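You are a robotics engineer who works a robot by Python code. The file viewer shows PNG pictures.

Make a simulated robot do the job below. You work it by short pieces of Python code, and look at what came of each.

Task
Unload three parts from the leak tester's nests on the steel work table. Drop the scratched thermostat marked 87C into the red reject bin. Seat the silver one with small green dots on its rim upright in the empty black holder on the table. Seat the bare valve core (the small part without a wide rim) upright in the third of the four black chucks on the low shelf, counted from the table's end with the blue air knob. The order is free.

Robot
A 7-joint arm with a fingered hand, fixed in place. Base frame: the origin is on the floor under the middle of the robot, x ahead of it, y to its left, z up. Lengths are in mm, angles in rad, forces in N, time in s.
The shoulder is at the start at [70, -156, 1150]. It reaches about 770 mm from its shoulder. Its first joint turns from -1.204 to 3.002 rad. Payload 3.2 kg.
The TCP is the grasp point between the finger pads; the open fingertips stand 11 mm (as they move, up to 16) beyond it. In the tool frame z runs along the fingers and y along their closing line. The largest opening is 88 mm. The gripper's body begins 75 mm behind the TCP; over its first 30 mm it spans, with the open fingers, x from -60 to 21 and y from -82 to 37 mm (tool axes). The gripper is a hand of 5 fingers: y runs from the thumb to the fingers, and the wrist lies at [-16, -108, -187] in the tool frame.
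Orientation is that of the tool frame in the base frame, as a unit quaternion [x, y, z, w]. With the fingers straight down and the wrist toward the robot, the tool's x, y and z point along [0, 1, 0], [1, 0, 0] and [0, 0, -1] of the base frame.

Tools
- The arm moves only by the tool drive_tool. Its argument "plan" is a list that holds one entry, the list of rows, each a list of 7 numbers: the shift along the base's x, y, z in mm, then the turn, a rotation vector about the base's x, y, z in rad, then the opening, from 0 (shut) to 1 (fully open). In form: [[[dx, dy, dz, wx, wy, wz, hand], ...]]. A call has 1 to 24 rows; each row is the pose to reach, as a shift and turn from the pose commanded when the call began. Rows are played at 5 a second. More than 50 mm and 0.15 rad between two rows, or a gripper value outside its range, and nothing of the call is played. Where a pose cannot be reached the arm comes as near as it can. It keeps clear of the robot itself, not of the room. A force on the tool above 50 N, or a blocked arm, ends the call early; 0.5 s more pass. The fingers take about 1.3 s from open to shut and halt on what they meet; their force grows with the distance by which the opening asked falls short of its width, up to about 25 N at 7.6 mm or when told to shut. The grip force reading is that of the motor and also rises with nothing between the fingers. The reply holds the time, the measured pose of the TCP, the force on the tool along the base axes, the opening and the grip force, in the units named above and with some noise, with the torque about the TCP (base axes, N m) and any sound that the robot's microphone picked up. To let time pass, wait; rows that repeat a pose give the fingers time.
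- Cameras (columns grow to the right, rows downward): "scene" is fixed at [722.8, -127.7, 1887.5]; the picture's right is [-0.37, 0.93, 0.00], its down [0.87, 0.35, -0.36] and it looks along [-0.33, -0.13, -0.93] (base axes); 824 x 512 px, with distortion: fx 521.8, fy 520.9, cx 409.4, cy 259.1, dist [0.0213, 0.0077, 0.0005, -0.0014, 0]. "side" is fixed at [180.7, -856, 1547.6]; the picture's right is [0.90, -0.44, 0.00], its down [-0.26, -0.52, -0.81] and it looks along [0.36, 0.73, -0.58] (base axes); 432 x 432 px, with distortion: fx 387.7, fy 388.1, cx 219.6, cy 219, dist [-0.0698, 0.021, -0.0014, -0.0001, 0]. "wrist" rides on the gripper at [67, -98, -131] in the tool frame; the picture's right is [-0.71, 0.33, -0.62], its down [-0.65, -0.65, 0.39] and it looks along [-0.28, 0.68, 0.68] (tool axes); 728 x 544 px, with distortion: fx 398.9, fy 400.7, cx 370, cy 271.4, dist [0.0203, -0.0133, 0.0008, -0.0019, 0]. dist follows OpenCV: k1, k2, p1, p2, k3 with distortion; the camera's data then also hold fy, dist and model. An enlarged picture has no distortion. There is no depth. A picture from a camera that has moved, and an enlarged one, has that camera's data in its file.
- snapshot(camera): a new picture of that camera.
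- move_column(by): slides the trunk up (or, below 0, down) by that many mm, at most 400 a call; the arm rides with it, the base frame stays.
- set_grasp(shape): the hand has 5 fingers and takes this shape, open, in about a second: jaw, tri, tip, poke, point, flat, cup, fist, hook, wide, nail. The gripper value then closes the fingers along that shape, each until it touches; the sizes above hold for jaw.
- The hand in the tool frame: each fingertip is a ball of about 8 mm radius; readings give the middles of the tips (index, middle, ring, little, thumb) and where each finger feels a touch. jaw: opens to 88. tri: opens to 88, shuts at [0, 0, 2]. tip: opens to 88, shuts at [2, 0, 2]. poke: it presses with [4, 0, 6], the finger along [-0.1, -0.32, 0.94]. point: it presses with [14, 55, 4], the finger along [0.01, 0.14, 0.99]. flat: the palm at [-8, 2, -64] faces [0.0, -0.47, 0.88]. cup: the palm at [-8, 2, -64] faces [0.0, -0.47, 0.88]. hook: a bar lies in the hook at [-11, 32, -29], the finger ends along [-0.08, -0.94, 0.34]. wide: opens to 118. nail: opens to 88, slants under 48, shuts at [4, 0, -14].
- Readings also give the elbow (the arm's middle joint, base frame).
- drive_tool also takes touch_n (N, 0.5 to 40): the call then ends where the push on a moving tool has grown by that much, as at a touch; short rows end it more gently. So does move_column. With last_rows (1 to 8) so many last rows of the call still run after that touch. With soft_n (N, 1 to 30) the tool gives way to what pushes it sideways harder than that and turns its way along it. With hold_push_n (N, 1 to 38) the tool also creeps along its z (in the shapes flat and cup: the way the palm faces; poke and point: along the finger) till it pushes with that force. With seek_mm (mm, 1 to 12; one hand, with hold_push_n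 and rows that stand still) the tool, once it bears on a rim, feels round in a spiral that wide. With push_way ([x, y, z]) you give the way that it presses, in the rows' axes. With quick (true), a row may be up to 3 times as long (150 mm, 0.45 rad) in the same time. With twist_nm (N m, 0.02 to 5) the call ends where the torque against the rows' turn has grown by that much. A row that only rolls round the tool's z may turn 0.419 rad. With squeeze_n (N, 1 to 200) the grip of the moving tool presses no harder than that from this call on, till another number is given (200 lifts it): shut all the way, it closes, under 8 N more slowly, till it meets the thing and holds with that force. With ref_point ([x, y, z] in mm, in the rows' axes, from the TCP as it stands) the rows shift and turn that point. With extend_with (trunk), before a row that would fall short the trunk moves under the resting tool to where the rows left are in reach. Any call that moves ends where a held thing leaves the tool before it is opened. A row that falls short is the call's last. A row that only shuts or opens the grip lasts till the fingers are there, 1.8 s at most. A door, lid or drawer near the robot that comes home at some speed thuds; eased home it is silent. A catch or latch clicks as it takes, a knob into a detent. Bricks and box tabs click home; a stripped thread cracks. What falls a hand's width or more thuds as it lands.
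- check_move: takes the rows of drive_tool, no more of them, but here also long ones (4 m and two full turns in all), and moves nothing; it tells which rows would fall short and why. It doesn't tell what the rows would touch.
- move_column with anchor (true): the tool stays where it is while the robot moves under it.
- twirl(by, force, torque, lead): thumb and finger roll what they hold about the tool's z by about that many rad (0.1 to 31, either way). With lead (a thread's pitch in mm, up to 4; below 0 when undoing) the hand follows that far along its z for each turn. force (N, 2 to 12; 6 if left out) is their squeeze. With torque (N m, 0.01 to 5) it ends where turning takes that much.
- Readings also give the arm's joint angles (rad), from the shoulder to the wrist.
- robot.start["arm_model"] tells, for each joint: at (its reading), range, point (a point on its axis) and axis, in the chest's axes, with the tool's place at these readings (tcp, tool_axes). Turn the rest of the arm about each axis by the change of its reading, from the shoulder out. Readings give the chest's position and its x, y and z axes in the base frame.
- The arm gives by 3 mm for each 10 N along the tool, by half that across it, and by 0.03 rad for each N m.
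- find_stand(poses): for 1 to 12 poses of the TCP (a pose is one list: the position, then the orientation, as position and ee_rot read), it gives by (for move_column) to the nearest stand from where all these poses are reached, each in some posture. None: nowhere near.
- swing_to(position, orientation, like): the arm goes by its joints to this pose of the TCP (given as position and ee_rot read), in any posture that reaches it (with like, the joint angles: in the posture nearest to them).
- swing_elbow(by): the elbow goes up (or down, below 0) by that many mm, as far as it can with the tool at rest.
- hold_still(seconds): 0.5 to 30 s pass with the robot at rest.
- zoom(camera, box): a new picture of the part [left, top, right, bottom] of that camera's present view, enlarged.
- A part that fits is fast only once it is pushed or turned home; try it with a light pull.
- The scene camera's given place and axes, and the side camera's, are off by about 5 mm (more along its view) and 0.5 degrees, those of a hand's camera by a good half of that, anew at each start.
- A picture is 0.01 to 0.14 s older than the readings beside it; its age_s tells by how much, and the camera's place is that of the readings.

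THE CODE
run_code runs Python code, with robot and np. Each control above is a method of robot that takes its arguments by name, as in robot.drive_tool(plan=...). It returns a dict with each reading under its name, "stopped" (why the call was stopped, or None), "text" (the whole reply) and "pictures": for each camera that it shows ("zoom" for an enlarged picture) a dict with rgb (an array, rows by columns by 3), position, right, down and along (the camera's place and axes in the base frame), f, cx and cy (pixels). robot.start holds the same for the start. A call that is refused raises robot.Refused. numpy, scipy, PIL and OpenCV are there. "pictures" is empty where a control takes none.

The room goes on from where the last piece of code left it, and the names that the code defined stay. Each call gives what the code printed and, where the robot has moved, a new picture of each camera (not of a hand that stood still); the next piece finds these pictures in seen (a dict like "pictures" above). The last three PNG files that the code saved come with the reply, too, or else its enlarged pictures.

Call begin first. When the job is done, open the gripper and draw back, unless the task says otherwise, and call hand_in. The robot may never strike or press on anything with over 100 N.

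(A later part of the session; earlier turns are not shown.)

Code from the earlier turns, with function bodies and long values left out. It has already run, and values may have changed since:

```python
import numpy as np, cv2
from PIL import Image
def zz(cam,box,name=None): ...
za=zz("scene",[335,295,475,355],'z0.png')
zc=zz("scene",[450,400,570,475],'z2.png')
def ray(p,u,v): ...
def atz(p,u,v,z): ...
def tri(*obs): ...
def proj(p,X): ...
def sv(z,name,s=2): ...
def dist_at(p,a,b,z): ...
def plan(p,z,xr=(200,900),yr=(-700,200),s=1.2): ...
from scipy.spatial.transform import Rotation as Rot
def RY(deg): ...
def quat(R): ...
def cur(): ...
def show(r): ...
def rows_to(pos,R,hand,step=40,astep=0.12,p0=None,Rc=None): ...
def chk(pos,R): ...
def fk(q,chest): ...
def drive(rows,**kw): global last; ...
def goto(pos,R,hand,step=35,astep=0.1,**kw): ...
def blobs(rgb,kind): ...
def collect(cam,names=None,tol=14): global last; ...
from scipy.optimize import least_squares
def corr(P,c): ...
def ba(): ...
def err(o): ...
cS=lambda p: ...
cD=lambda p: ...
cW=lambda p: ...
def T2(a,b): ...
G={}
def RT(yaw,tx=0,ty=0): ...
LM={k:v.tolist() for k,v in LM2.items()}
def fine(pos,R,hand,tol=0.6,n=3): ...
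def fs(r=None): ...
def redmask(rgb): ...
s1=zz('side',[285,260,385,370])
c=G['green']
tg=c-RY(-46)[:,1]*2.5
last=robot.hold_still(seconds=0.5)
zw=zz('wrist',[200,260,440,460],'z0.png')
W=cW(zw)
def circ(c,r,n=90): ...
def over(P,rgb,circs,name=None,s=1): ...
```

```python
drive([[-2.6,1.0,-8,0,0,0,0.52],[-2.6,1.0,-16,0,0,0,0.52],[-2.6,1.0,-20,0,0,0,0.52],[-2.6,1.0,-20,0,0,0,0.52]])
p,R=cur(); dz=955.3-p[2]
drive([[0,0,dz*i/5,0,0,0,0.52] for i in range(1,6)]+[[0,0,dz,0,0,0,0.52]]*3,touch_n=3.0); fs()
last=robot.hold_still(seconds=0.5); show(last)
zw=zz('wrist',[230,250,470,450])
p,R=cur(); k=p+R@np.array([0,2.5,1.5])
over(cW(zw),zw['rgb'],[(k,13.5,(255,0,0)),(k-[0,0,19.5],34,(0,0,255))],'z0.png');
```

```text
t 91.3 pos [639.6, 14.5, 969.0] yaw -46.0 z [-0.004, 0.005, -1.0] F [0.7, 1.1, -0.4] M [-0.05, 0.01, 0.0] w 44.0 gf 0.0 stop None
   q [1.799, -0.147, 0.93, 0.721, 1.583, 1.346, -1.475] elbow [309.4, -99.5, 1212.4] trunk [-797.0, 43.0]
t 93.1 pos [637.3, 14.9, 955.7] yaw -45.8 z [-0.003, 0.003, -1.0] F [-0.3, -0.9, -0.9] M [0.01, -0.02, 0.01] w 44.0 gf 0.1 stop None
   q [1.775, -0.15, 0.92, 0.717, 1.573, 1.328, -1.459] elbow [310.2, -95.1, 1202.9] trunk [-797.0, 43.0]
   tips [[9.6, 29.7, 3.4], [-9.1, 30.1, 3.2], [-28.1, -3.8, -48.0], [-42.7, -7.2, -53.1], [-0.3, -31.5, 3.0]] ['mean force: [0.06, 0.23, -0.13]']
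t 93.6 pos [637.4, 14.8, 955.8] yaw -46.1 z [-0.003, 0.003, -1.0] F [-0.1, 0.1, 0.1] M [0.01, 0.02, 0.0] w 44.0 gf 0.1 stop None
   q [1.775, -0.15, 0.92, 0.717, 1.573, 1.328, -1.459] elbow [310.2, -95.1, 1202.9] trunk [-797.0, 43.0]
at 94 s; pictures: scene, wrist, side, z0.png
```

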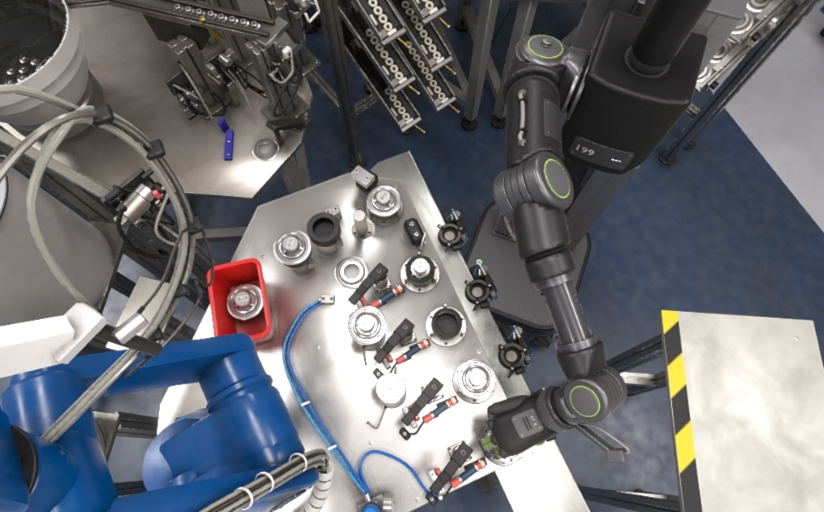

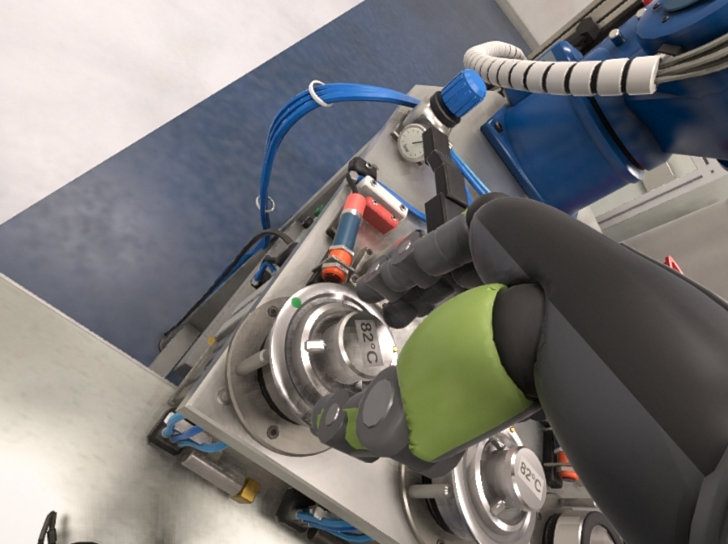

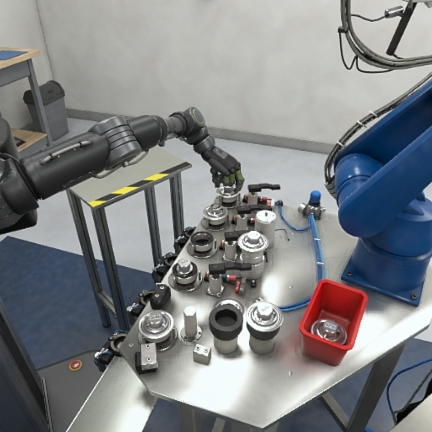

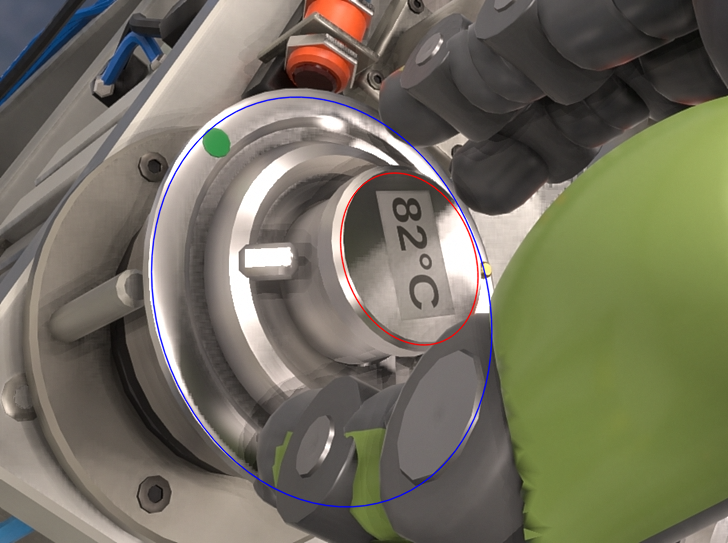

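```python
drive([[0,0,-1.0,0,0,0,0.52]]*3)
drive([[0,0,0,0,0,0,0.0]]*3,squeeze_n=20); fs()
last=robot.hold_still(seconds=1.0); show(last); fs()
zw=zz('wrist',[230,250,470,450])
p,R=cur(); k=p+R@np.array([0,2.5,1.5])
over(cW(zw),zw['rgb'],[(k,13.5,(255,0,0)),(k-[0,0,19.5],34,(0,0,255))],'z0.png');
```

```text
t 94.3 pos [637.7, 14.8, 953.7] yaw -46.1 z [-0.003, 0.003, -1.0] F [-0.4, 0.2, 0.2] M [-0.01, -0.02, 0.02] w 44.0 gf 0.0 stop None
   q [1.773, -0.15, 0.918, 0.721, 1.571, 1.326, -1.456] elbow [310.2, -95.1, 1202.9] trunk [-797.0, 43.0]
t 96.4 pos [637.5, 15.0, 953.9] yaw -46.1 z [-0.001, 0.002, -1.0] F [0.6, 0.0, 1.0] M [-0.05, -0.01, -0.02] w 28.4 gf 11.3 stop None
   q [1.772, -0.152, 0.918, 0.719, 1.571, 1.328, -1.456] elbow [310.2, -95.1, 1202.9] trunk [-797.0, 43.0]
   tips [[9.3, 25.1, 2.4], [-9.3, 20.8, 2.5], [-27.4, -4.7, -53.6], [-40.9, -6.1, -57.7], [0.1, -14.6, 1.2]] ['mean force: [-0.08, -0.1, 0.45]', 'touch: [[6.8, 19.3, 3.5], [-7.0, 18.0, 5.2], -, -, [0.9, -8.9, 0.8]]']
t 97.4 pos [637.6, 15.0, 954.1] yaw -46.1 z [-0.001, 0.002, -1.0] F [0.5, 0.8, 1.7] M [-0.06, -0.04, 0.0] w 23.9 gf 13.5 stop None
   q [1.773, -0.152, 0.918, 0.719, 1.571, 1.328, -1.456] elbow [310.2, -95.1, 1202.9] trunk [-797.0, 43.0]
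   tips [[9.1, 24.2, 2.8], [-10.0, 19.4, 3.7], [-27.5, -3.7, -55.5], [-42.2, -5.9, -59.9], [0.2, -14.7, 1.9]] ['mean force: [-0.29, 0.6, 1.56]', 'touch: [[6.6, 18.3, 0.9], [-7.3, 17.3, 4.8], -, -, [0.2, -9.1, 1.8]]']
at 97 s; pictures: scene, wrist, side, z0.png
```

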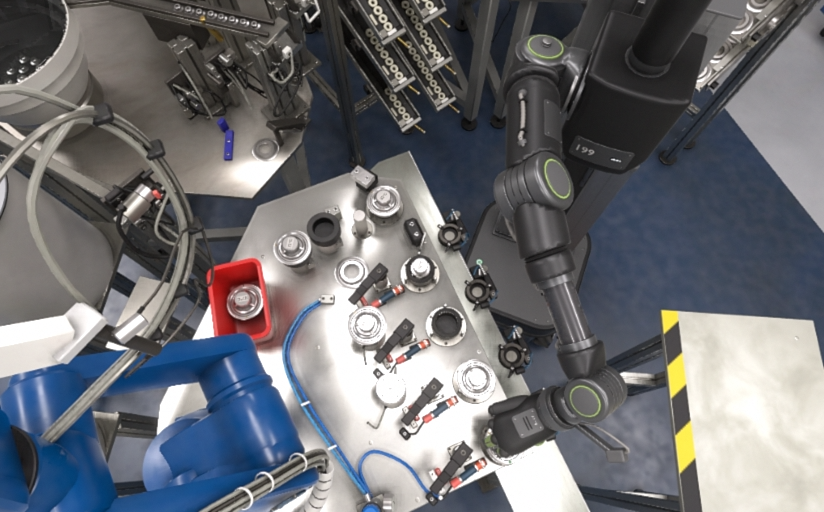

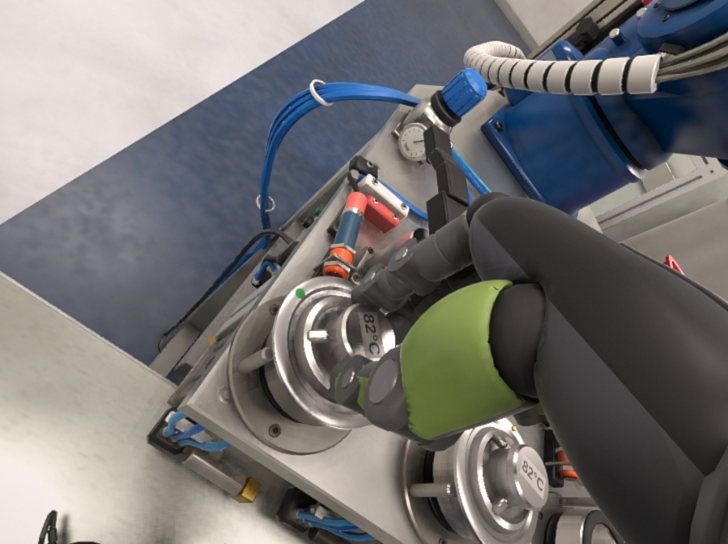

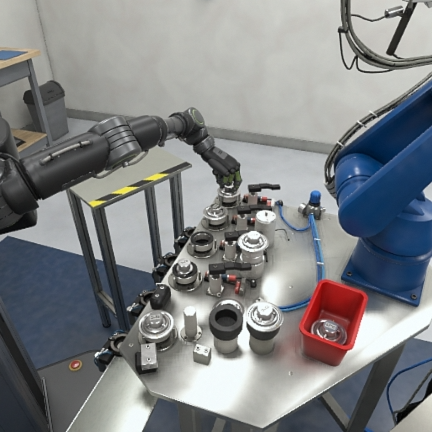

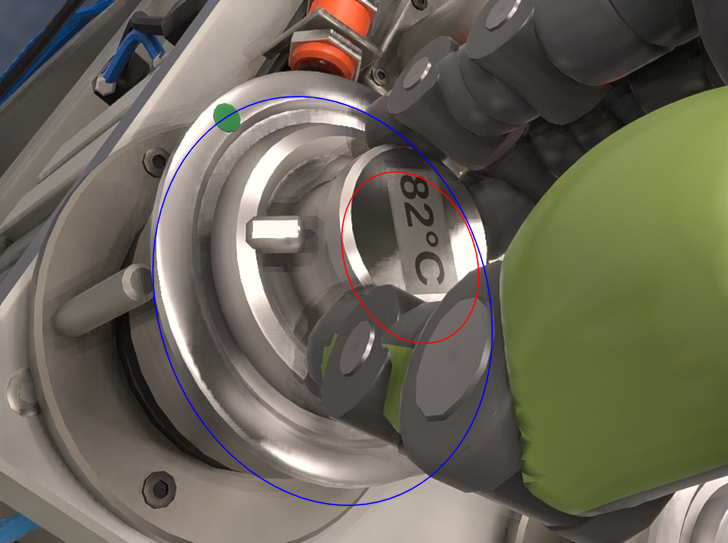

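```python
s1=zz('side',[195,160,267,232]); sv(s1,'z1.png')
drive([[0,0,0,0,0,0,0.52]]*4); fs()
last=robot.hold_still(seconds=0.7); show(last)
zw=zz('wrist',[230,250,470,450])
p,R=cur(); k=p+R@np.array([0,2.5,1.5])
over(cW(zw),zw['rgb'],[(k,13.5,(255,0,0)),(k-[0,0,19.5],34,(0,0,255))],'z0.png');
s2=zz('side',[195,160,267,232]); sv(s2,'z2.png')
```

```text
t 99.4 pos [637.7, 14.8, 953.7] yaw -46.1 z [-0.003, 0.003, -1.0] F [1.3, 0.1, -0.1] M [0.01, 0.04, -0.02] w 47.4 gf 0.2 stop None
   q [1.773, -0.15, 0.918, 0.721, 1.571, 1.326, -1.456] elbow [310.2, -95.1, 1202.9] trunk [-797.0, 43.0]
   tips [[8.2, 29.6, 2.6], [-9.6, 31.4, 2.7], [-28.2, -3.8, -48.2], [-42.5, -6.8, -52.6], [0.1, -31.1, 2.5]] ['mean force: [-0.03, 0.05, 0.56]']
t 100.1 pos [637.7, 14.9, 953.6] yaw -46.1 z [-0.003, 0.003, -1.0] F [0.5, 0.4, -0.3] M [0.0, 0.04, -0.03] w 47.4 gf 0.1 stop None
   q [1.773, -0.15, 0.918, 0.721, 1.571, 1.326, -1.456] elbow [310.2, -95.1, 1202.9] trunk [-797.0, 43.0]
at 100 s; pictures: scene, wrist, side, z1.png, z0.png, z2.png
```

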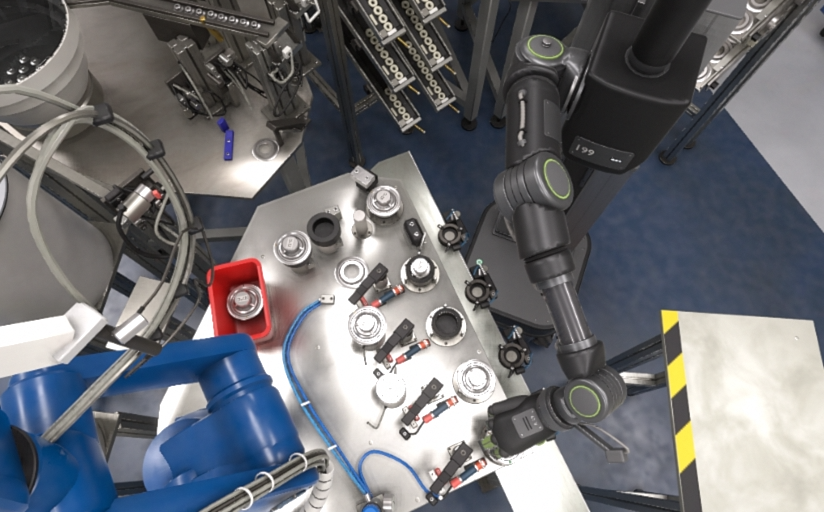

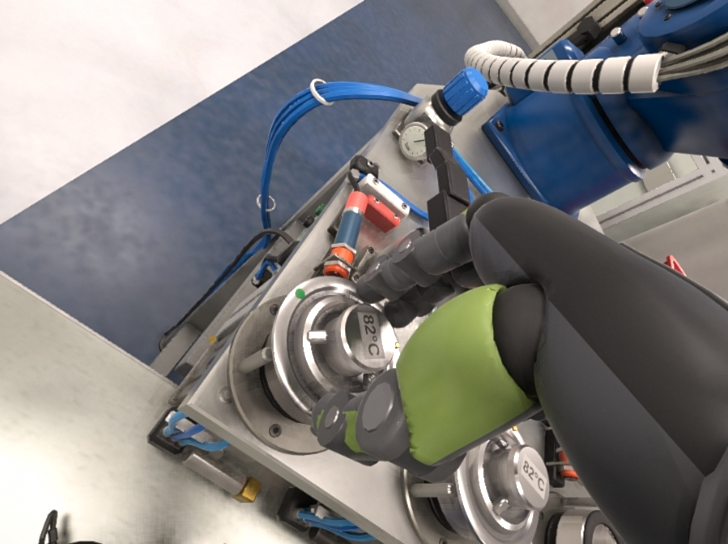

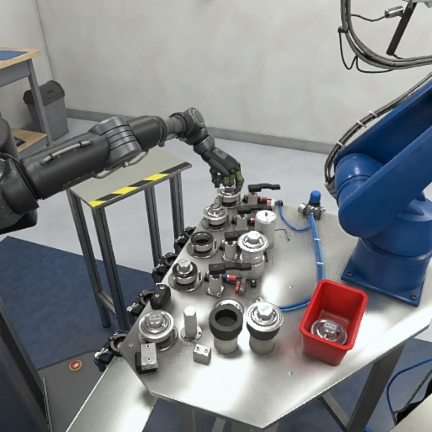

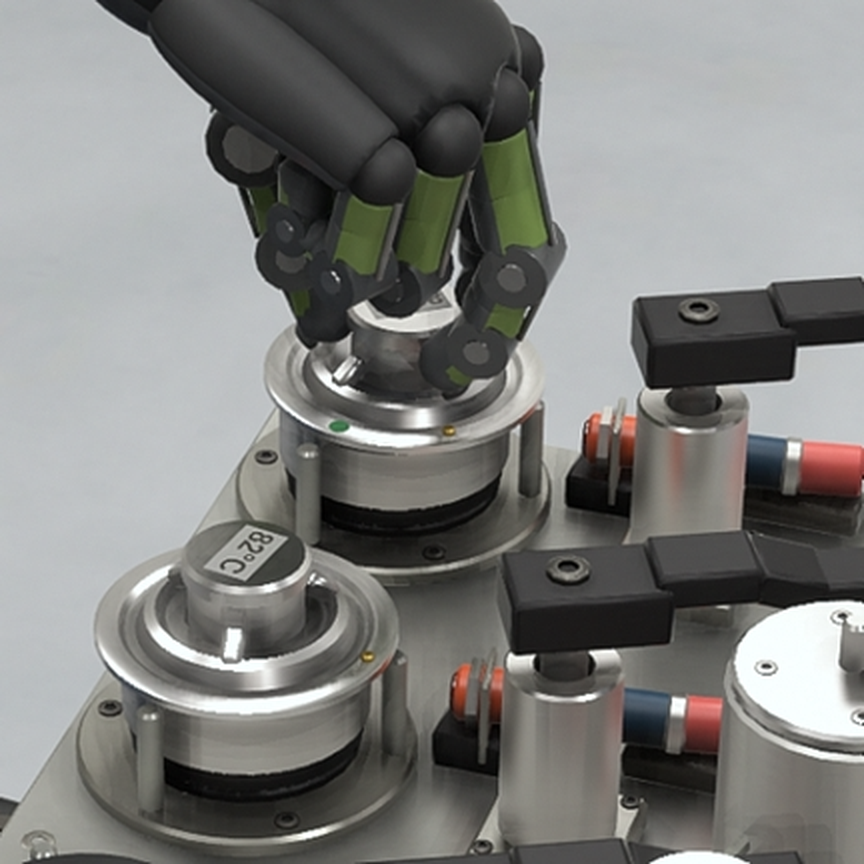

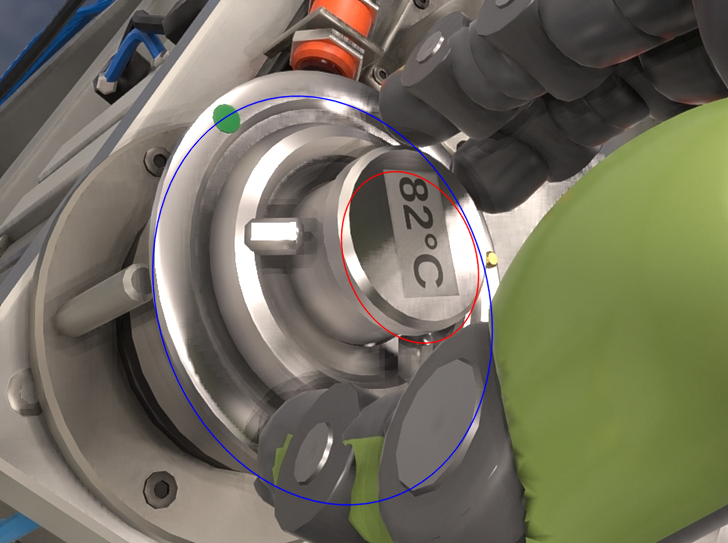

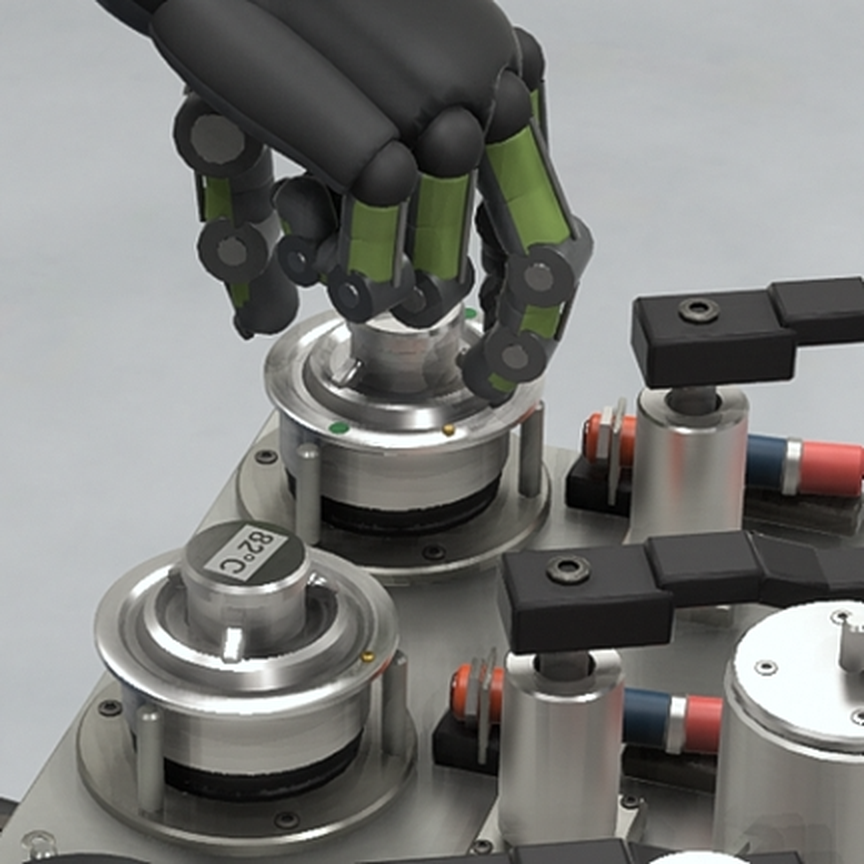

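```python
W=cW(zw)
a=atz(W,226,118,LM['g2'][2])-LM['g2']; b=atz(W,491,260,LM['pg'][2])-LM['pg']
print(a,b)
kn=G['green']+(a+b)/2; p,R=cur(); print('knob in tool',R.T@(kn-p))
d=kn-R[:,1]*2.3-p; d[2]=0.8; print(d)
drive([[*d,0,0,0,0.5]]*3)
last=robot.hold_still(seconds=0.5); show(last)
zw=zz('wrist',[230,250,470,450])
p,R=cur(); k=p+R@np.array([0,2.5,1.5])
over(cW(zw),zw['rgb'],[(k,13.5,(255,0,0)),(k-[0,0,19.5],34,(0,0,255))],'z0.png');
drive([[0,0,0,0,0,0,0.0]]*3,squeeze_n=20); fs()
last=robot.hold_still(seconds=1.0); show(last); fs()
zw=zz('wrist',[230,250,470,450])
p,R=cur(); k=p+R@np.array([0,2.5,1.5])
over(cW(zw),zw['rgb'],[(k,13.5,(255,0,0)),(k-[0,0,19.5],34,(0,0,255))],'z1.png');
```

```text
[ 1.6 -1.   0. ] [-0.5 -0.6  0. ]
knob in tool [ 1.2  5.3 -0.2]
[ 2.9 -1.3  0.8]
t 101.0 pos [640.3, 13.3, 954.4] yaw -46.1 z [-0.001, -0.003, -1.0] F [0.1, -0.2, -0.6] M [0.02, 0.01, 0.0] w 46.4 gf 0.0 stop None
   q [1.763, -0.161, 0.916, 0.691, 1.569, 1.33, -1.471] elbow [312.4, -92.0, 1200.7] trunk [-797.0, 43.0]
t 101.5 pos [640.2, 13.4, 954.3] yaw -46.1 z [-0.001, -0.003, -1.0] F [-0.4, 0.1, -0.8] M [0.0, 0.04, -0.02] w 46.4 gf 0.1 stop None
   q [1.763, -0.161, 0.916, 0.691, 1.569, 1.33, -1.471] elbow [312.4, -92.0, 1200.7] trunk [-797.0, 43.0]
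t 103.6 pos [639.8, 13.8, 955.4] yaw -46.1 z [-0.001, -0.003, -1.0] F [-2.1, 1.1, -0.3] M [-0.03, 0.0, -0.02] w 25.1 gf 19.5 stop None
   q [1.759, -0.168, 0.916, 0.677, 1.571, 1.332, -1.477] elbow [311.8, -89.9, 1200.9] trunk [-797.0, 43.0]
   tips [[8.8, 22.5, 3.3], [-10.2, 18.6, 3.3], [-27.2, -4.0, -51.0], [-40.6, -6.6, -56.1], [0.5, -16.2, 1.7]] ['mean force: [-0.47, 0.12, 0.07]', 'touch: [[5.3, 17.6, 0.5], [-7.3, 14.9, 3.8], -, -, [0.5, -10.7, 1.9]]']
t 104.6 pos [639.6, 13.8, 955.3] yaw -46.1 z [-0.001, -0.003, -1.0] F [-2.5, 0.1, 1.3] M [0.0, 0.04, 0.03] w 25.6 gf 19.9 stop None
   q [1.759, -0.168, 0.916, 0.677, 1.571, 1.332, -1.478] elbow [311.8, -89.9, 1200.9] trunk [-797.0, 43.0]
   tips [[9.1, 21.5, 3.0], [-10.2, 18.6, 3.3], [-28.4, -3.3, -55.0], [-41.7, -6.5, -60.7], [0.5, -16.2, 1.7]] ['mean force: [-2.23, 0.48, 0.66]', 'touch: [[5.5, 17.5, 2.0], [-7.0, 14.9, 3.2], -, -, [-0.4, -10.2, 2.1]]']
at 105 s; pictures: scene, wrist, side, z0.png, z1.png
```

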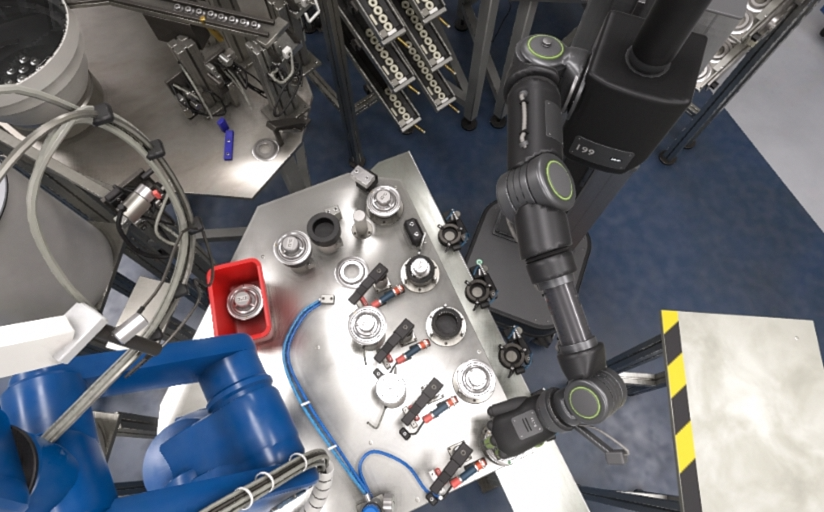

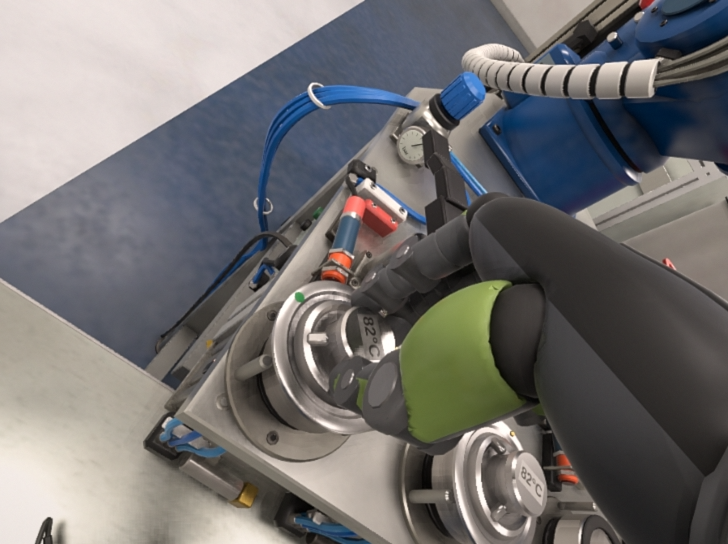

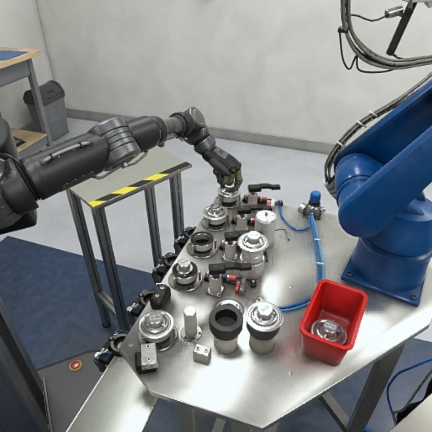

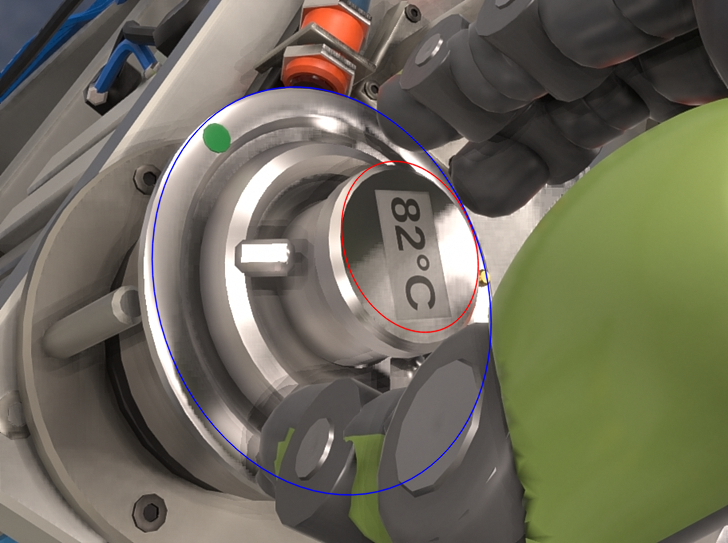

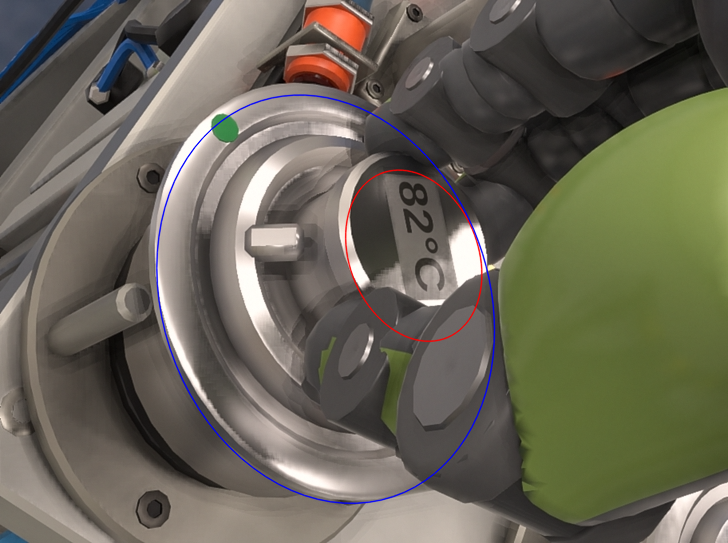

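```python
drive([[-0.3*i,0.1*i,2*i,0,0,0,0.0] for i in range(1,6)]+[[-1.5,0.5,10,0,0,0,0.0]]*3); fs()
if last['grip_force']>10 and last['gripper_width']>20:
    drive([[0,0,5*i,0,0,0,0.0] for i in range(1,13)]+[[0,0,60,0,0,0,0.0]]*3); fs()
zw=zz('wrist',[230,250,470,450])
p,R=cur(); k=p+R@np.array([0,2.5,1.5])
over(cW(zw),zw['rgb'],[(k,13.5,(255,0,0)),(k-[0,0,19.5],34,(0,0,255))],'z0.png');
s2=zz('side',[195,140,267,212]); sv(s2,'z2.png')
```

```text
t 106.3 pos [639.4, 13.1, 962.4] yaw -46.1 z [-0.001, -0.003, -1.0] F [-0.4, -0.3, -0.8] M [-0.01, 0.01, 0.02] w 25.6 gf 20.2 stop None
   q [1.784, -0.154, 0.923, 0.707, 1.574, 1.342, -1.473] elbow [312.1, -94.5, 1206.6] trunk [-797.0, 43.0]
   tips [[8.9, 23.7, 3.5], [-10.2, 18.6, 3.3], [-29.0, -3.4, -55.4], [-41.8, -5.3, -60.1], [0.5, -16.2, 1.7]] ['mean force: [0.01, -0.25, -0.86]', 'touch: [[5.5, 17.8, 2.9], [-6.4, 14.7, 2.5], -, -, [-0.2, -10.1, 1.4]]']
t 109.5 pos [640.8, 14.0, 1024.5] yaw -46.1 z [-0.001, -0.003, -1.0] F [-0.8, -0.7, -0.3] M [0.03, 0.0, 0.01] w 25.0 gf 20.2 stop None
   q [1.885, -0.15, 0.977, 0.684, 1.611, 1.428, -1.557] elbow [304.7, -95.3, 1232.3] trunk [-797.0, 43.0]
   tips [[8.8, 22.1, 3.4], [-10.2, 18.6, 3.3], [-28.7, -2.0, -55.6], [-41.8, -5.3, -60.1], [0.1, -16.1, 2.1]] ['mean force: [0.02, 0.44, -0.74]', 'touch: [[5.2, 18.5, 3.1], [-6.5, 15.1, 3.3], -, -, [0.3, -9.4, 2.0]]']
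at 110 s; pictures: scene, wrist, side, z0.png, z2.png
```

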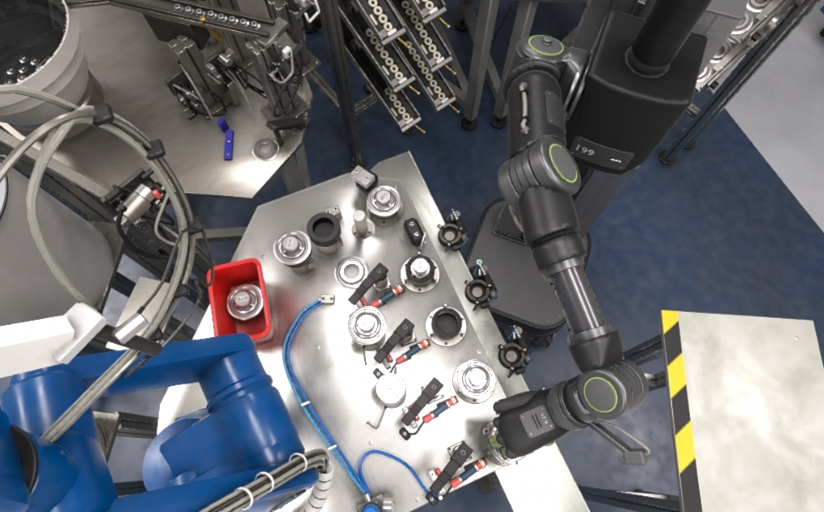

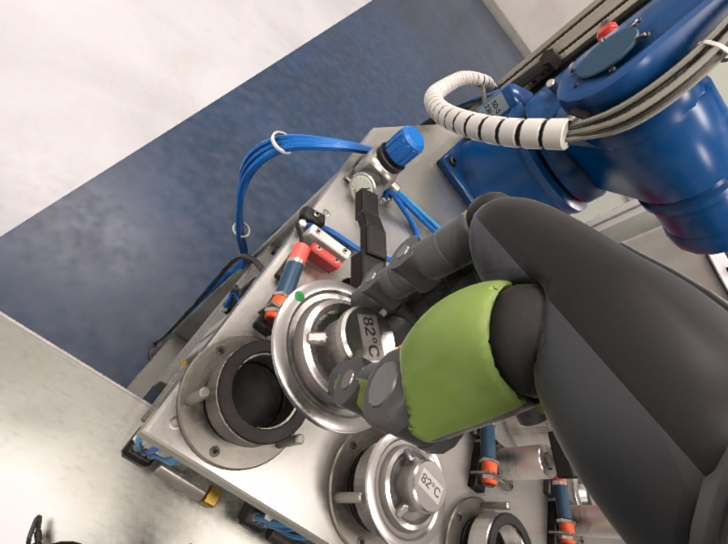

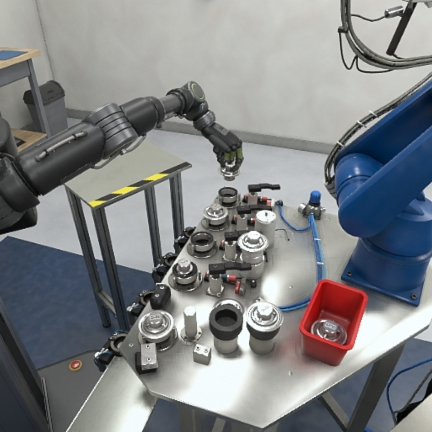

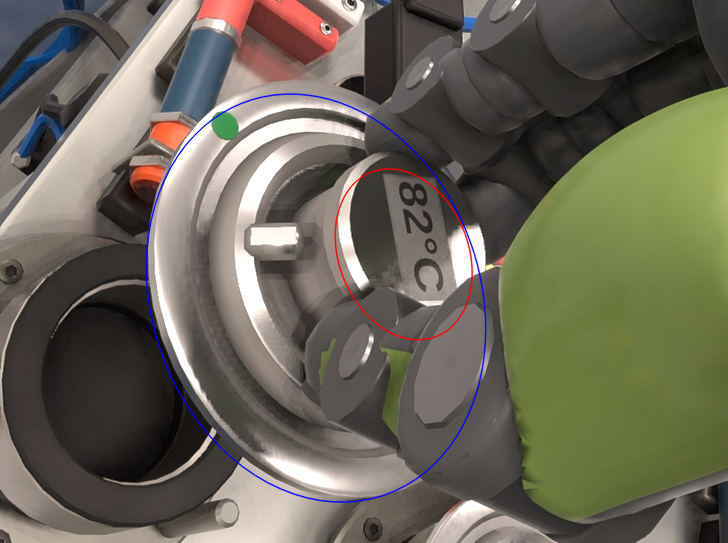

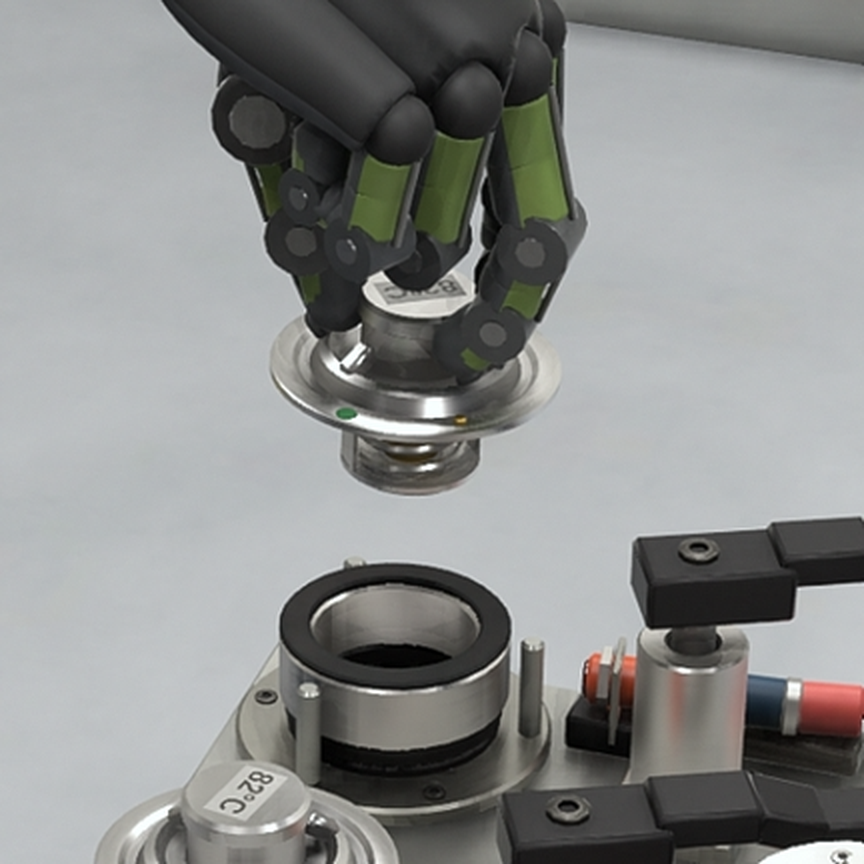

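```python
r=goto([610,-10,1085],RY(-46),0.0,step=12); fs()
if r and last['grip_force']>10:
    r=goto([470,-250,1085],RY(-46),0.0,step=18); fs()
if r and last['grip_force']>10:
    h=G['holder']; tg=h-RY(-46)[:,1]*3.5
    r=goto([tg[0],tg[1],1065],RY(-46),0.0,step=15); fs()
last=robot.hold_still(seconds=0.5); show(last)
s2=zz('side',[190,255,280,345]); sv(s2,'z2.png')
z1=zz('scene',[245,185,385,272],'z1.png')
zw=zz('wrist',[200,250,470,490],'z0.png')
```

```text
t 111.4 pos [607.5, -9.2, 1086.4] yaw -46.1 z [-0.001, -0.003, -1.0] F [0.9, 0.6, -1.7] M [0.01, -0.02, 0.01] w 24.7 gf 20.1 stop None
   q [2.103, 0.044, 1.025, 1.023, 1.641, 1.503, -1.492] elbow [293.1, -145.2, 1286.1] trunk [-797.0, 43.0]
   tips [[8.8, 22.1, 3.4], [-9.6, 18.5, 2.6], [-28.7, -2.0, -55.6], [-41.8, -5.3, -60.1], [0.1, -16.1, 2.1]] ['touch: [[6.8, 17.3, 3.4], [-5.6, 15.3, 2.0], -, -, [0.1, -10.9, 1.4]]']
t 115.2 pos [469.9, -250.1, 1083.2] yaw -45.9 z [-0.0, 0.006, -1.0] F [-0.3, -0.5, -0.7] M [0.02, 0.05, 0.03] w 25.5 gf 20.2 stop None
   q [2.66, 1.134, 0.709, 2.087, 1.351, 1.534, -1.555] elbow [146.7, -373.6, 1268.2] trunk [-797.0, 43.0]
   tips [[8.8, 22.1, 3.4], [-11.4, 18.0, 3.6], [-28.7, -2.0, -55.6], [-41.8, -5.3, -60.1], [0.1, -16.1, 2.1]] ['touch: [[6.6, 16.3, 3.1], [-6.8, 14.9, 3.2], -, -, [0.2, -10.9, 2.7]]']
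t 119.0 pos [400.8, -439.2, 1065.1] yaw -46.1 z [0.004, 0.001, -1.0] F [-0.8, 0.3, -1.5] M [-0.02, -0.01, 0.02] w 25.5 gf 20.8 stop None
   q [2.62, 1.946, 0.979, 2.066, 0.925, 1.682, -2.311] elbow [49.6, -394.7, 1106.8] trunk [-797.0, 43.0]
   tips [[8.0, 22.0, 2.8], [-11.4, 18.0, 3.6], [-28.7, -2.0, -55.6], [-41.8, -5.3, -60.1], [-1.7, -16.2, 2.2]] ['touch: [[6.1, 17.5, 1.4], [-7.6, 14.6, 3.1], -, -, [-1.5, -11.0, 2.5]]']
t 119.5 pos [400.8, -439.1, 1065.1] yaw -46.1 z [0.004, 0.001, -1.0] F [-0.4, 0.1, -0.6] M [-0.01, -0.03, 0.0] w 25.5 gf 20.1 stop None
   q [2.62, 1.946, 0.979, 2.066, 0.925, 1.682, -2.311] elbow [49.6, -394.7, 1106.8] trunk [-797.0, 43.0]
at 120 s; pictures: scene, wrist, side, z2.png, z1.png, z0.png
```

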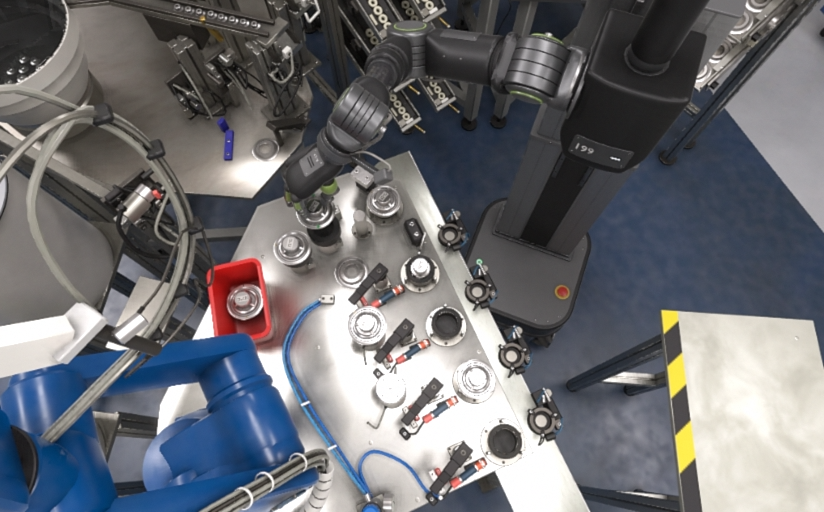

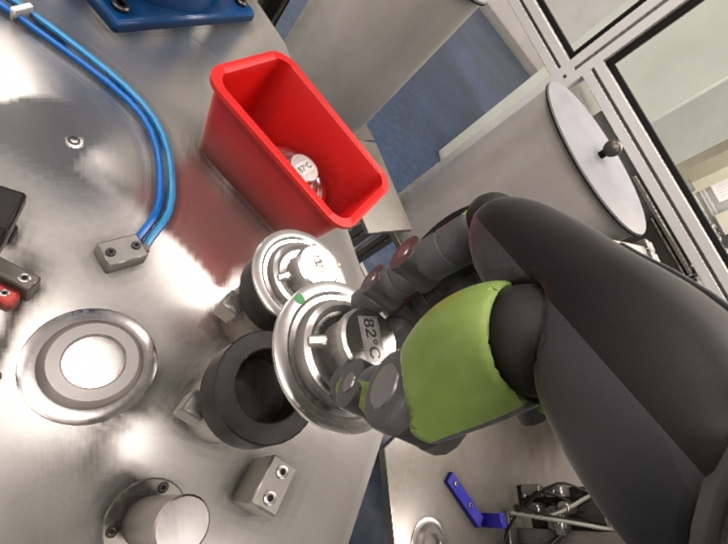

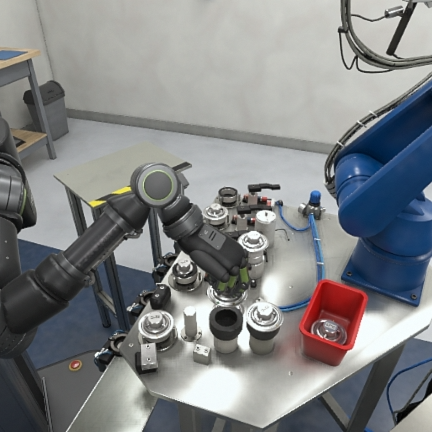

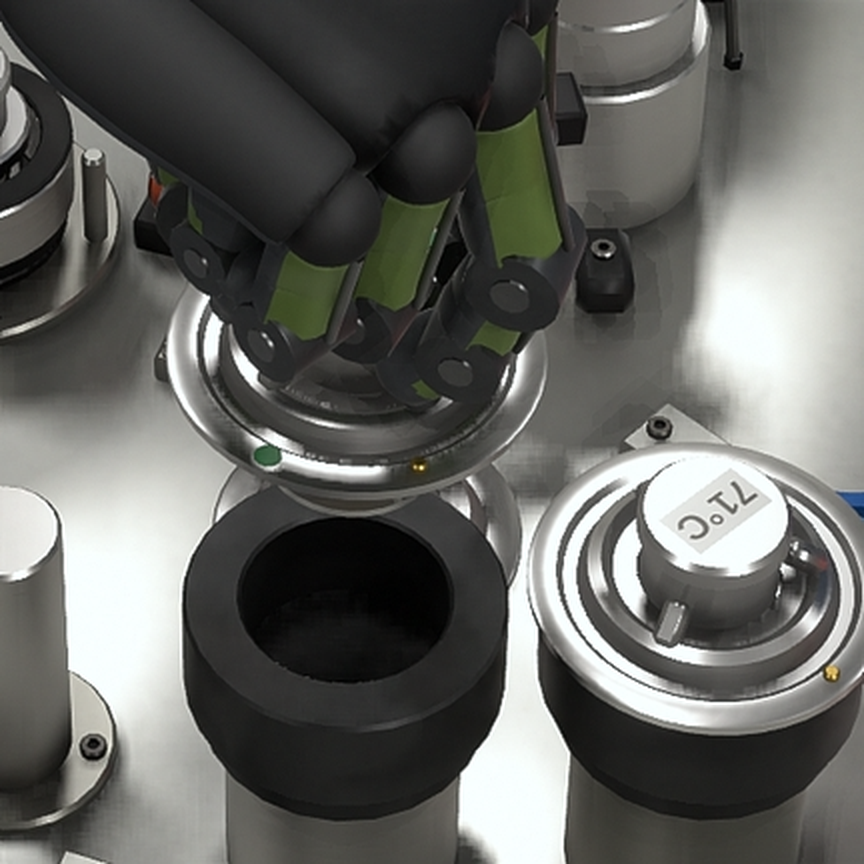

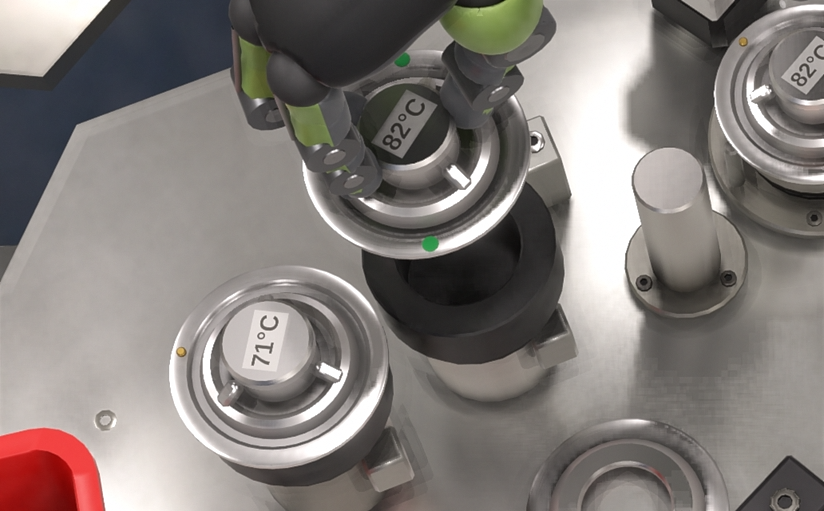

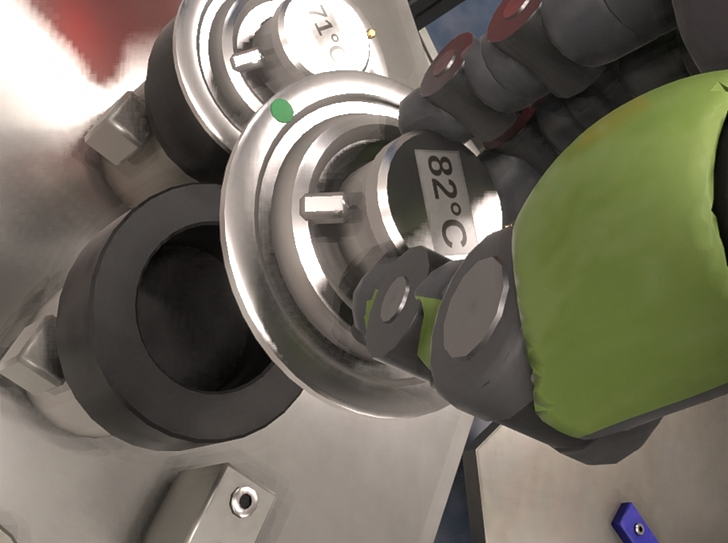

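```python
MOD={n:np.array(LM[n])-G['green'] for n in ('g1','g2','pg')}; MOD['top']=np.zeros(3)
print(MOD)
def fitpose(obs,x0):
    def res(x):
        r=[]
        for P,n,u,v,w in obs:
            X=x[:3]+Rot.from_rotvec(x[3:]).apply(MOD[n]); o,d=ray(P,u,v); e=X-o; e-=d*(e@d); r+=list(e*w)
        return np.array(r)
    s=least_squares(res,np.r_[x0,0,0,0]); print('res',np.linalg.norm(s.fun.reshape(-1,3),axis=1))
    return s.x[:3],Rot.from_rotvec(s.x[3:]).as_matrix()
def nb(z,kind,u,v):
    bs=blobs(z['rgb'],kind); b=min(bs,key=lambda b:np.hypot(b[0]-u,b[1]-v)); 
    return (b[0],b[1]) if np.hypot(b[0]-u,b[1]-v)<4 else (u,v)
obs=[(cS(z1),'g1',*nb(z1,'g',403,60),1),(cS(z1),'g2',*nb(z1,'g',430,244),1),(cS(z1),'top',404,124,0.7),(cD(s2),'g1',*nb(s2,'g',133.3,227.3),1),(cD(s2),'pg',*nb(s2,'p',209.3,232.3),1),(cW(zw),'g2',*nb(zw,'g',282,111),0.3)]
t,Rp=fitpose(obs,cur()[0]); print('top',t,'axis',np.round(Rp[:,2],3).tolist(),'rim',t+Rp@[0,0,-19],'bottom',t+Rp@[0,0,-48],'holder',G['holder'],'71',G['71'],'tcp',cur()[0])
def circ3(c,Rm,r,n=90):
    a=np.linspace(0,2*np.pi,n); return np.array(c)+np.stack([r*np.cos(a),r*np.sin(a),0*a],1)@Rm.T
def over3(P,rgb,circs,name=None,s=1):
    im=cv2.resize(rgb,None,fx=s,fy=s,interpolation=cv2.INTER_CUBIC) if s!=1 else rgb.copy()
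    for cc,Rm,r,col in circs:
        pts=(proj(P,circ3(cc,Rm,r))+0.5)*s-0.5
        cv2.polylines(im,[np.round(pts*16).astype(np.int32)],True,col,1,cv2.LINE_AA,4)
    if name: Image.fromarray(im).save(name)
    return im
I=np.eye(3)
cs=[(t,Rp,13,(255,0,0)),(t+Rp@[0,0,-19.5],Rp,34.3,(0,0,255)),(t+Rp@[0,0,-48],Rp,17,(255,128,0)),(G['holder'],I,20.5,(0,255,0)),(G['holder'],I,31.5,(0,255,0)),(G['71']-[0,0,19.5],I,34.3,(255,0,255))]
over3(cS(z1),z1['rgb'],cs,'z1.png');over3(cD(s2),s2['rgb'],cs,'z2.png',2);over3(cW(zw),zw['rgb'],cs,'z0.png');
```

```text
{'g1': array([-26.3, -18.6, -18.6]), 'g2': array([ 25.7,  17.7, -17.9]), 'pg': array([ -3.1, -31.9, -17.7]), 'top': array([0., 0., 0.])}
res [0.1 0.1 0.3 0.  0.1 0.4]
top [ 403.4 -440.8 1066.7] axis [0.027, -0.025, 0.999] rim [ 402.9 -440.3 1047.7] bottom [ 402.1 -439.6 1018.7] holder [ 402.1 -439.6  975.9] 71 [ 463.4 -472.9 1004.2] tcp [ 400.8 -439.1 1065.1]
at 120 s; pictures: z1.png, z2.png, z0.png
```

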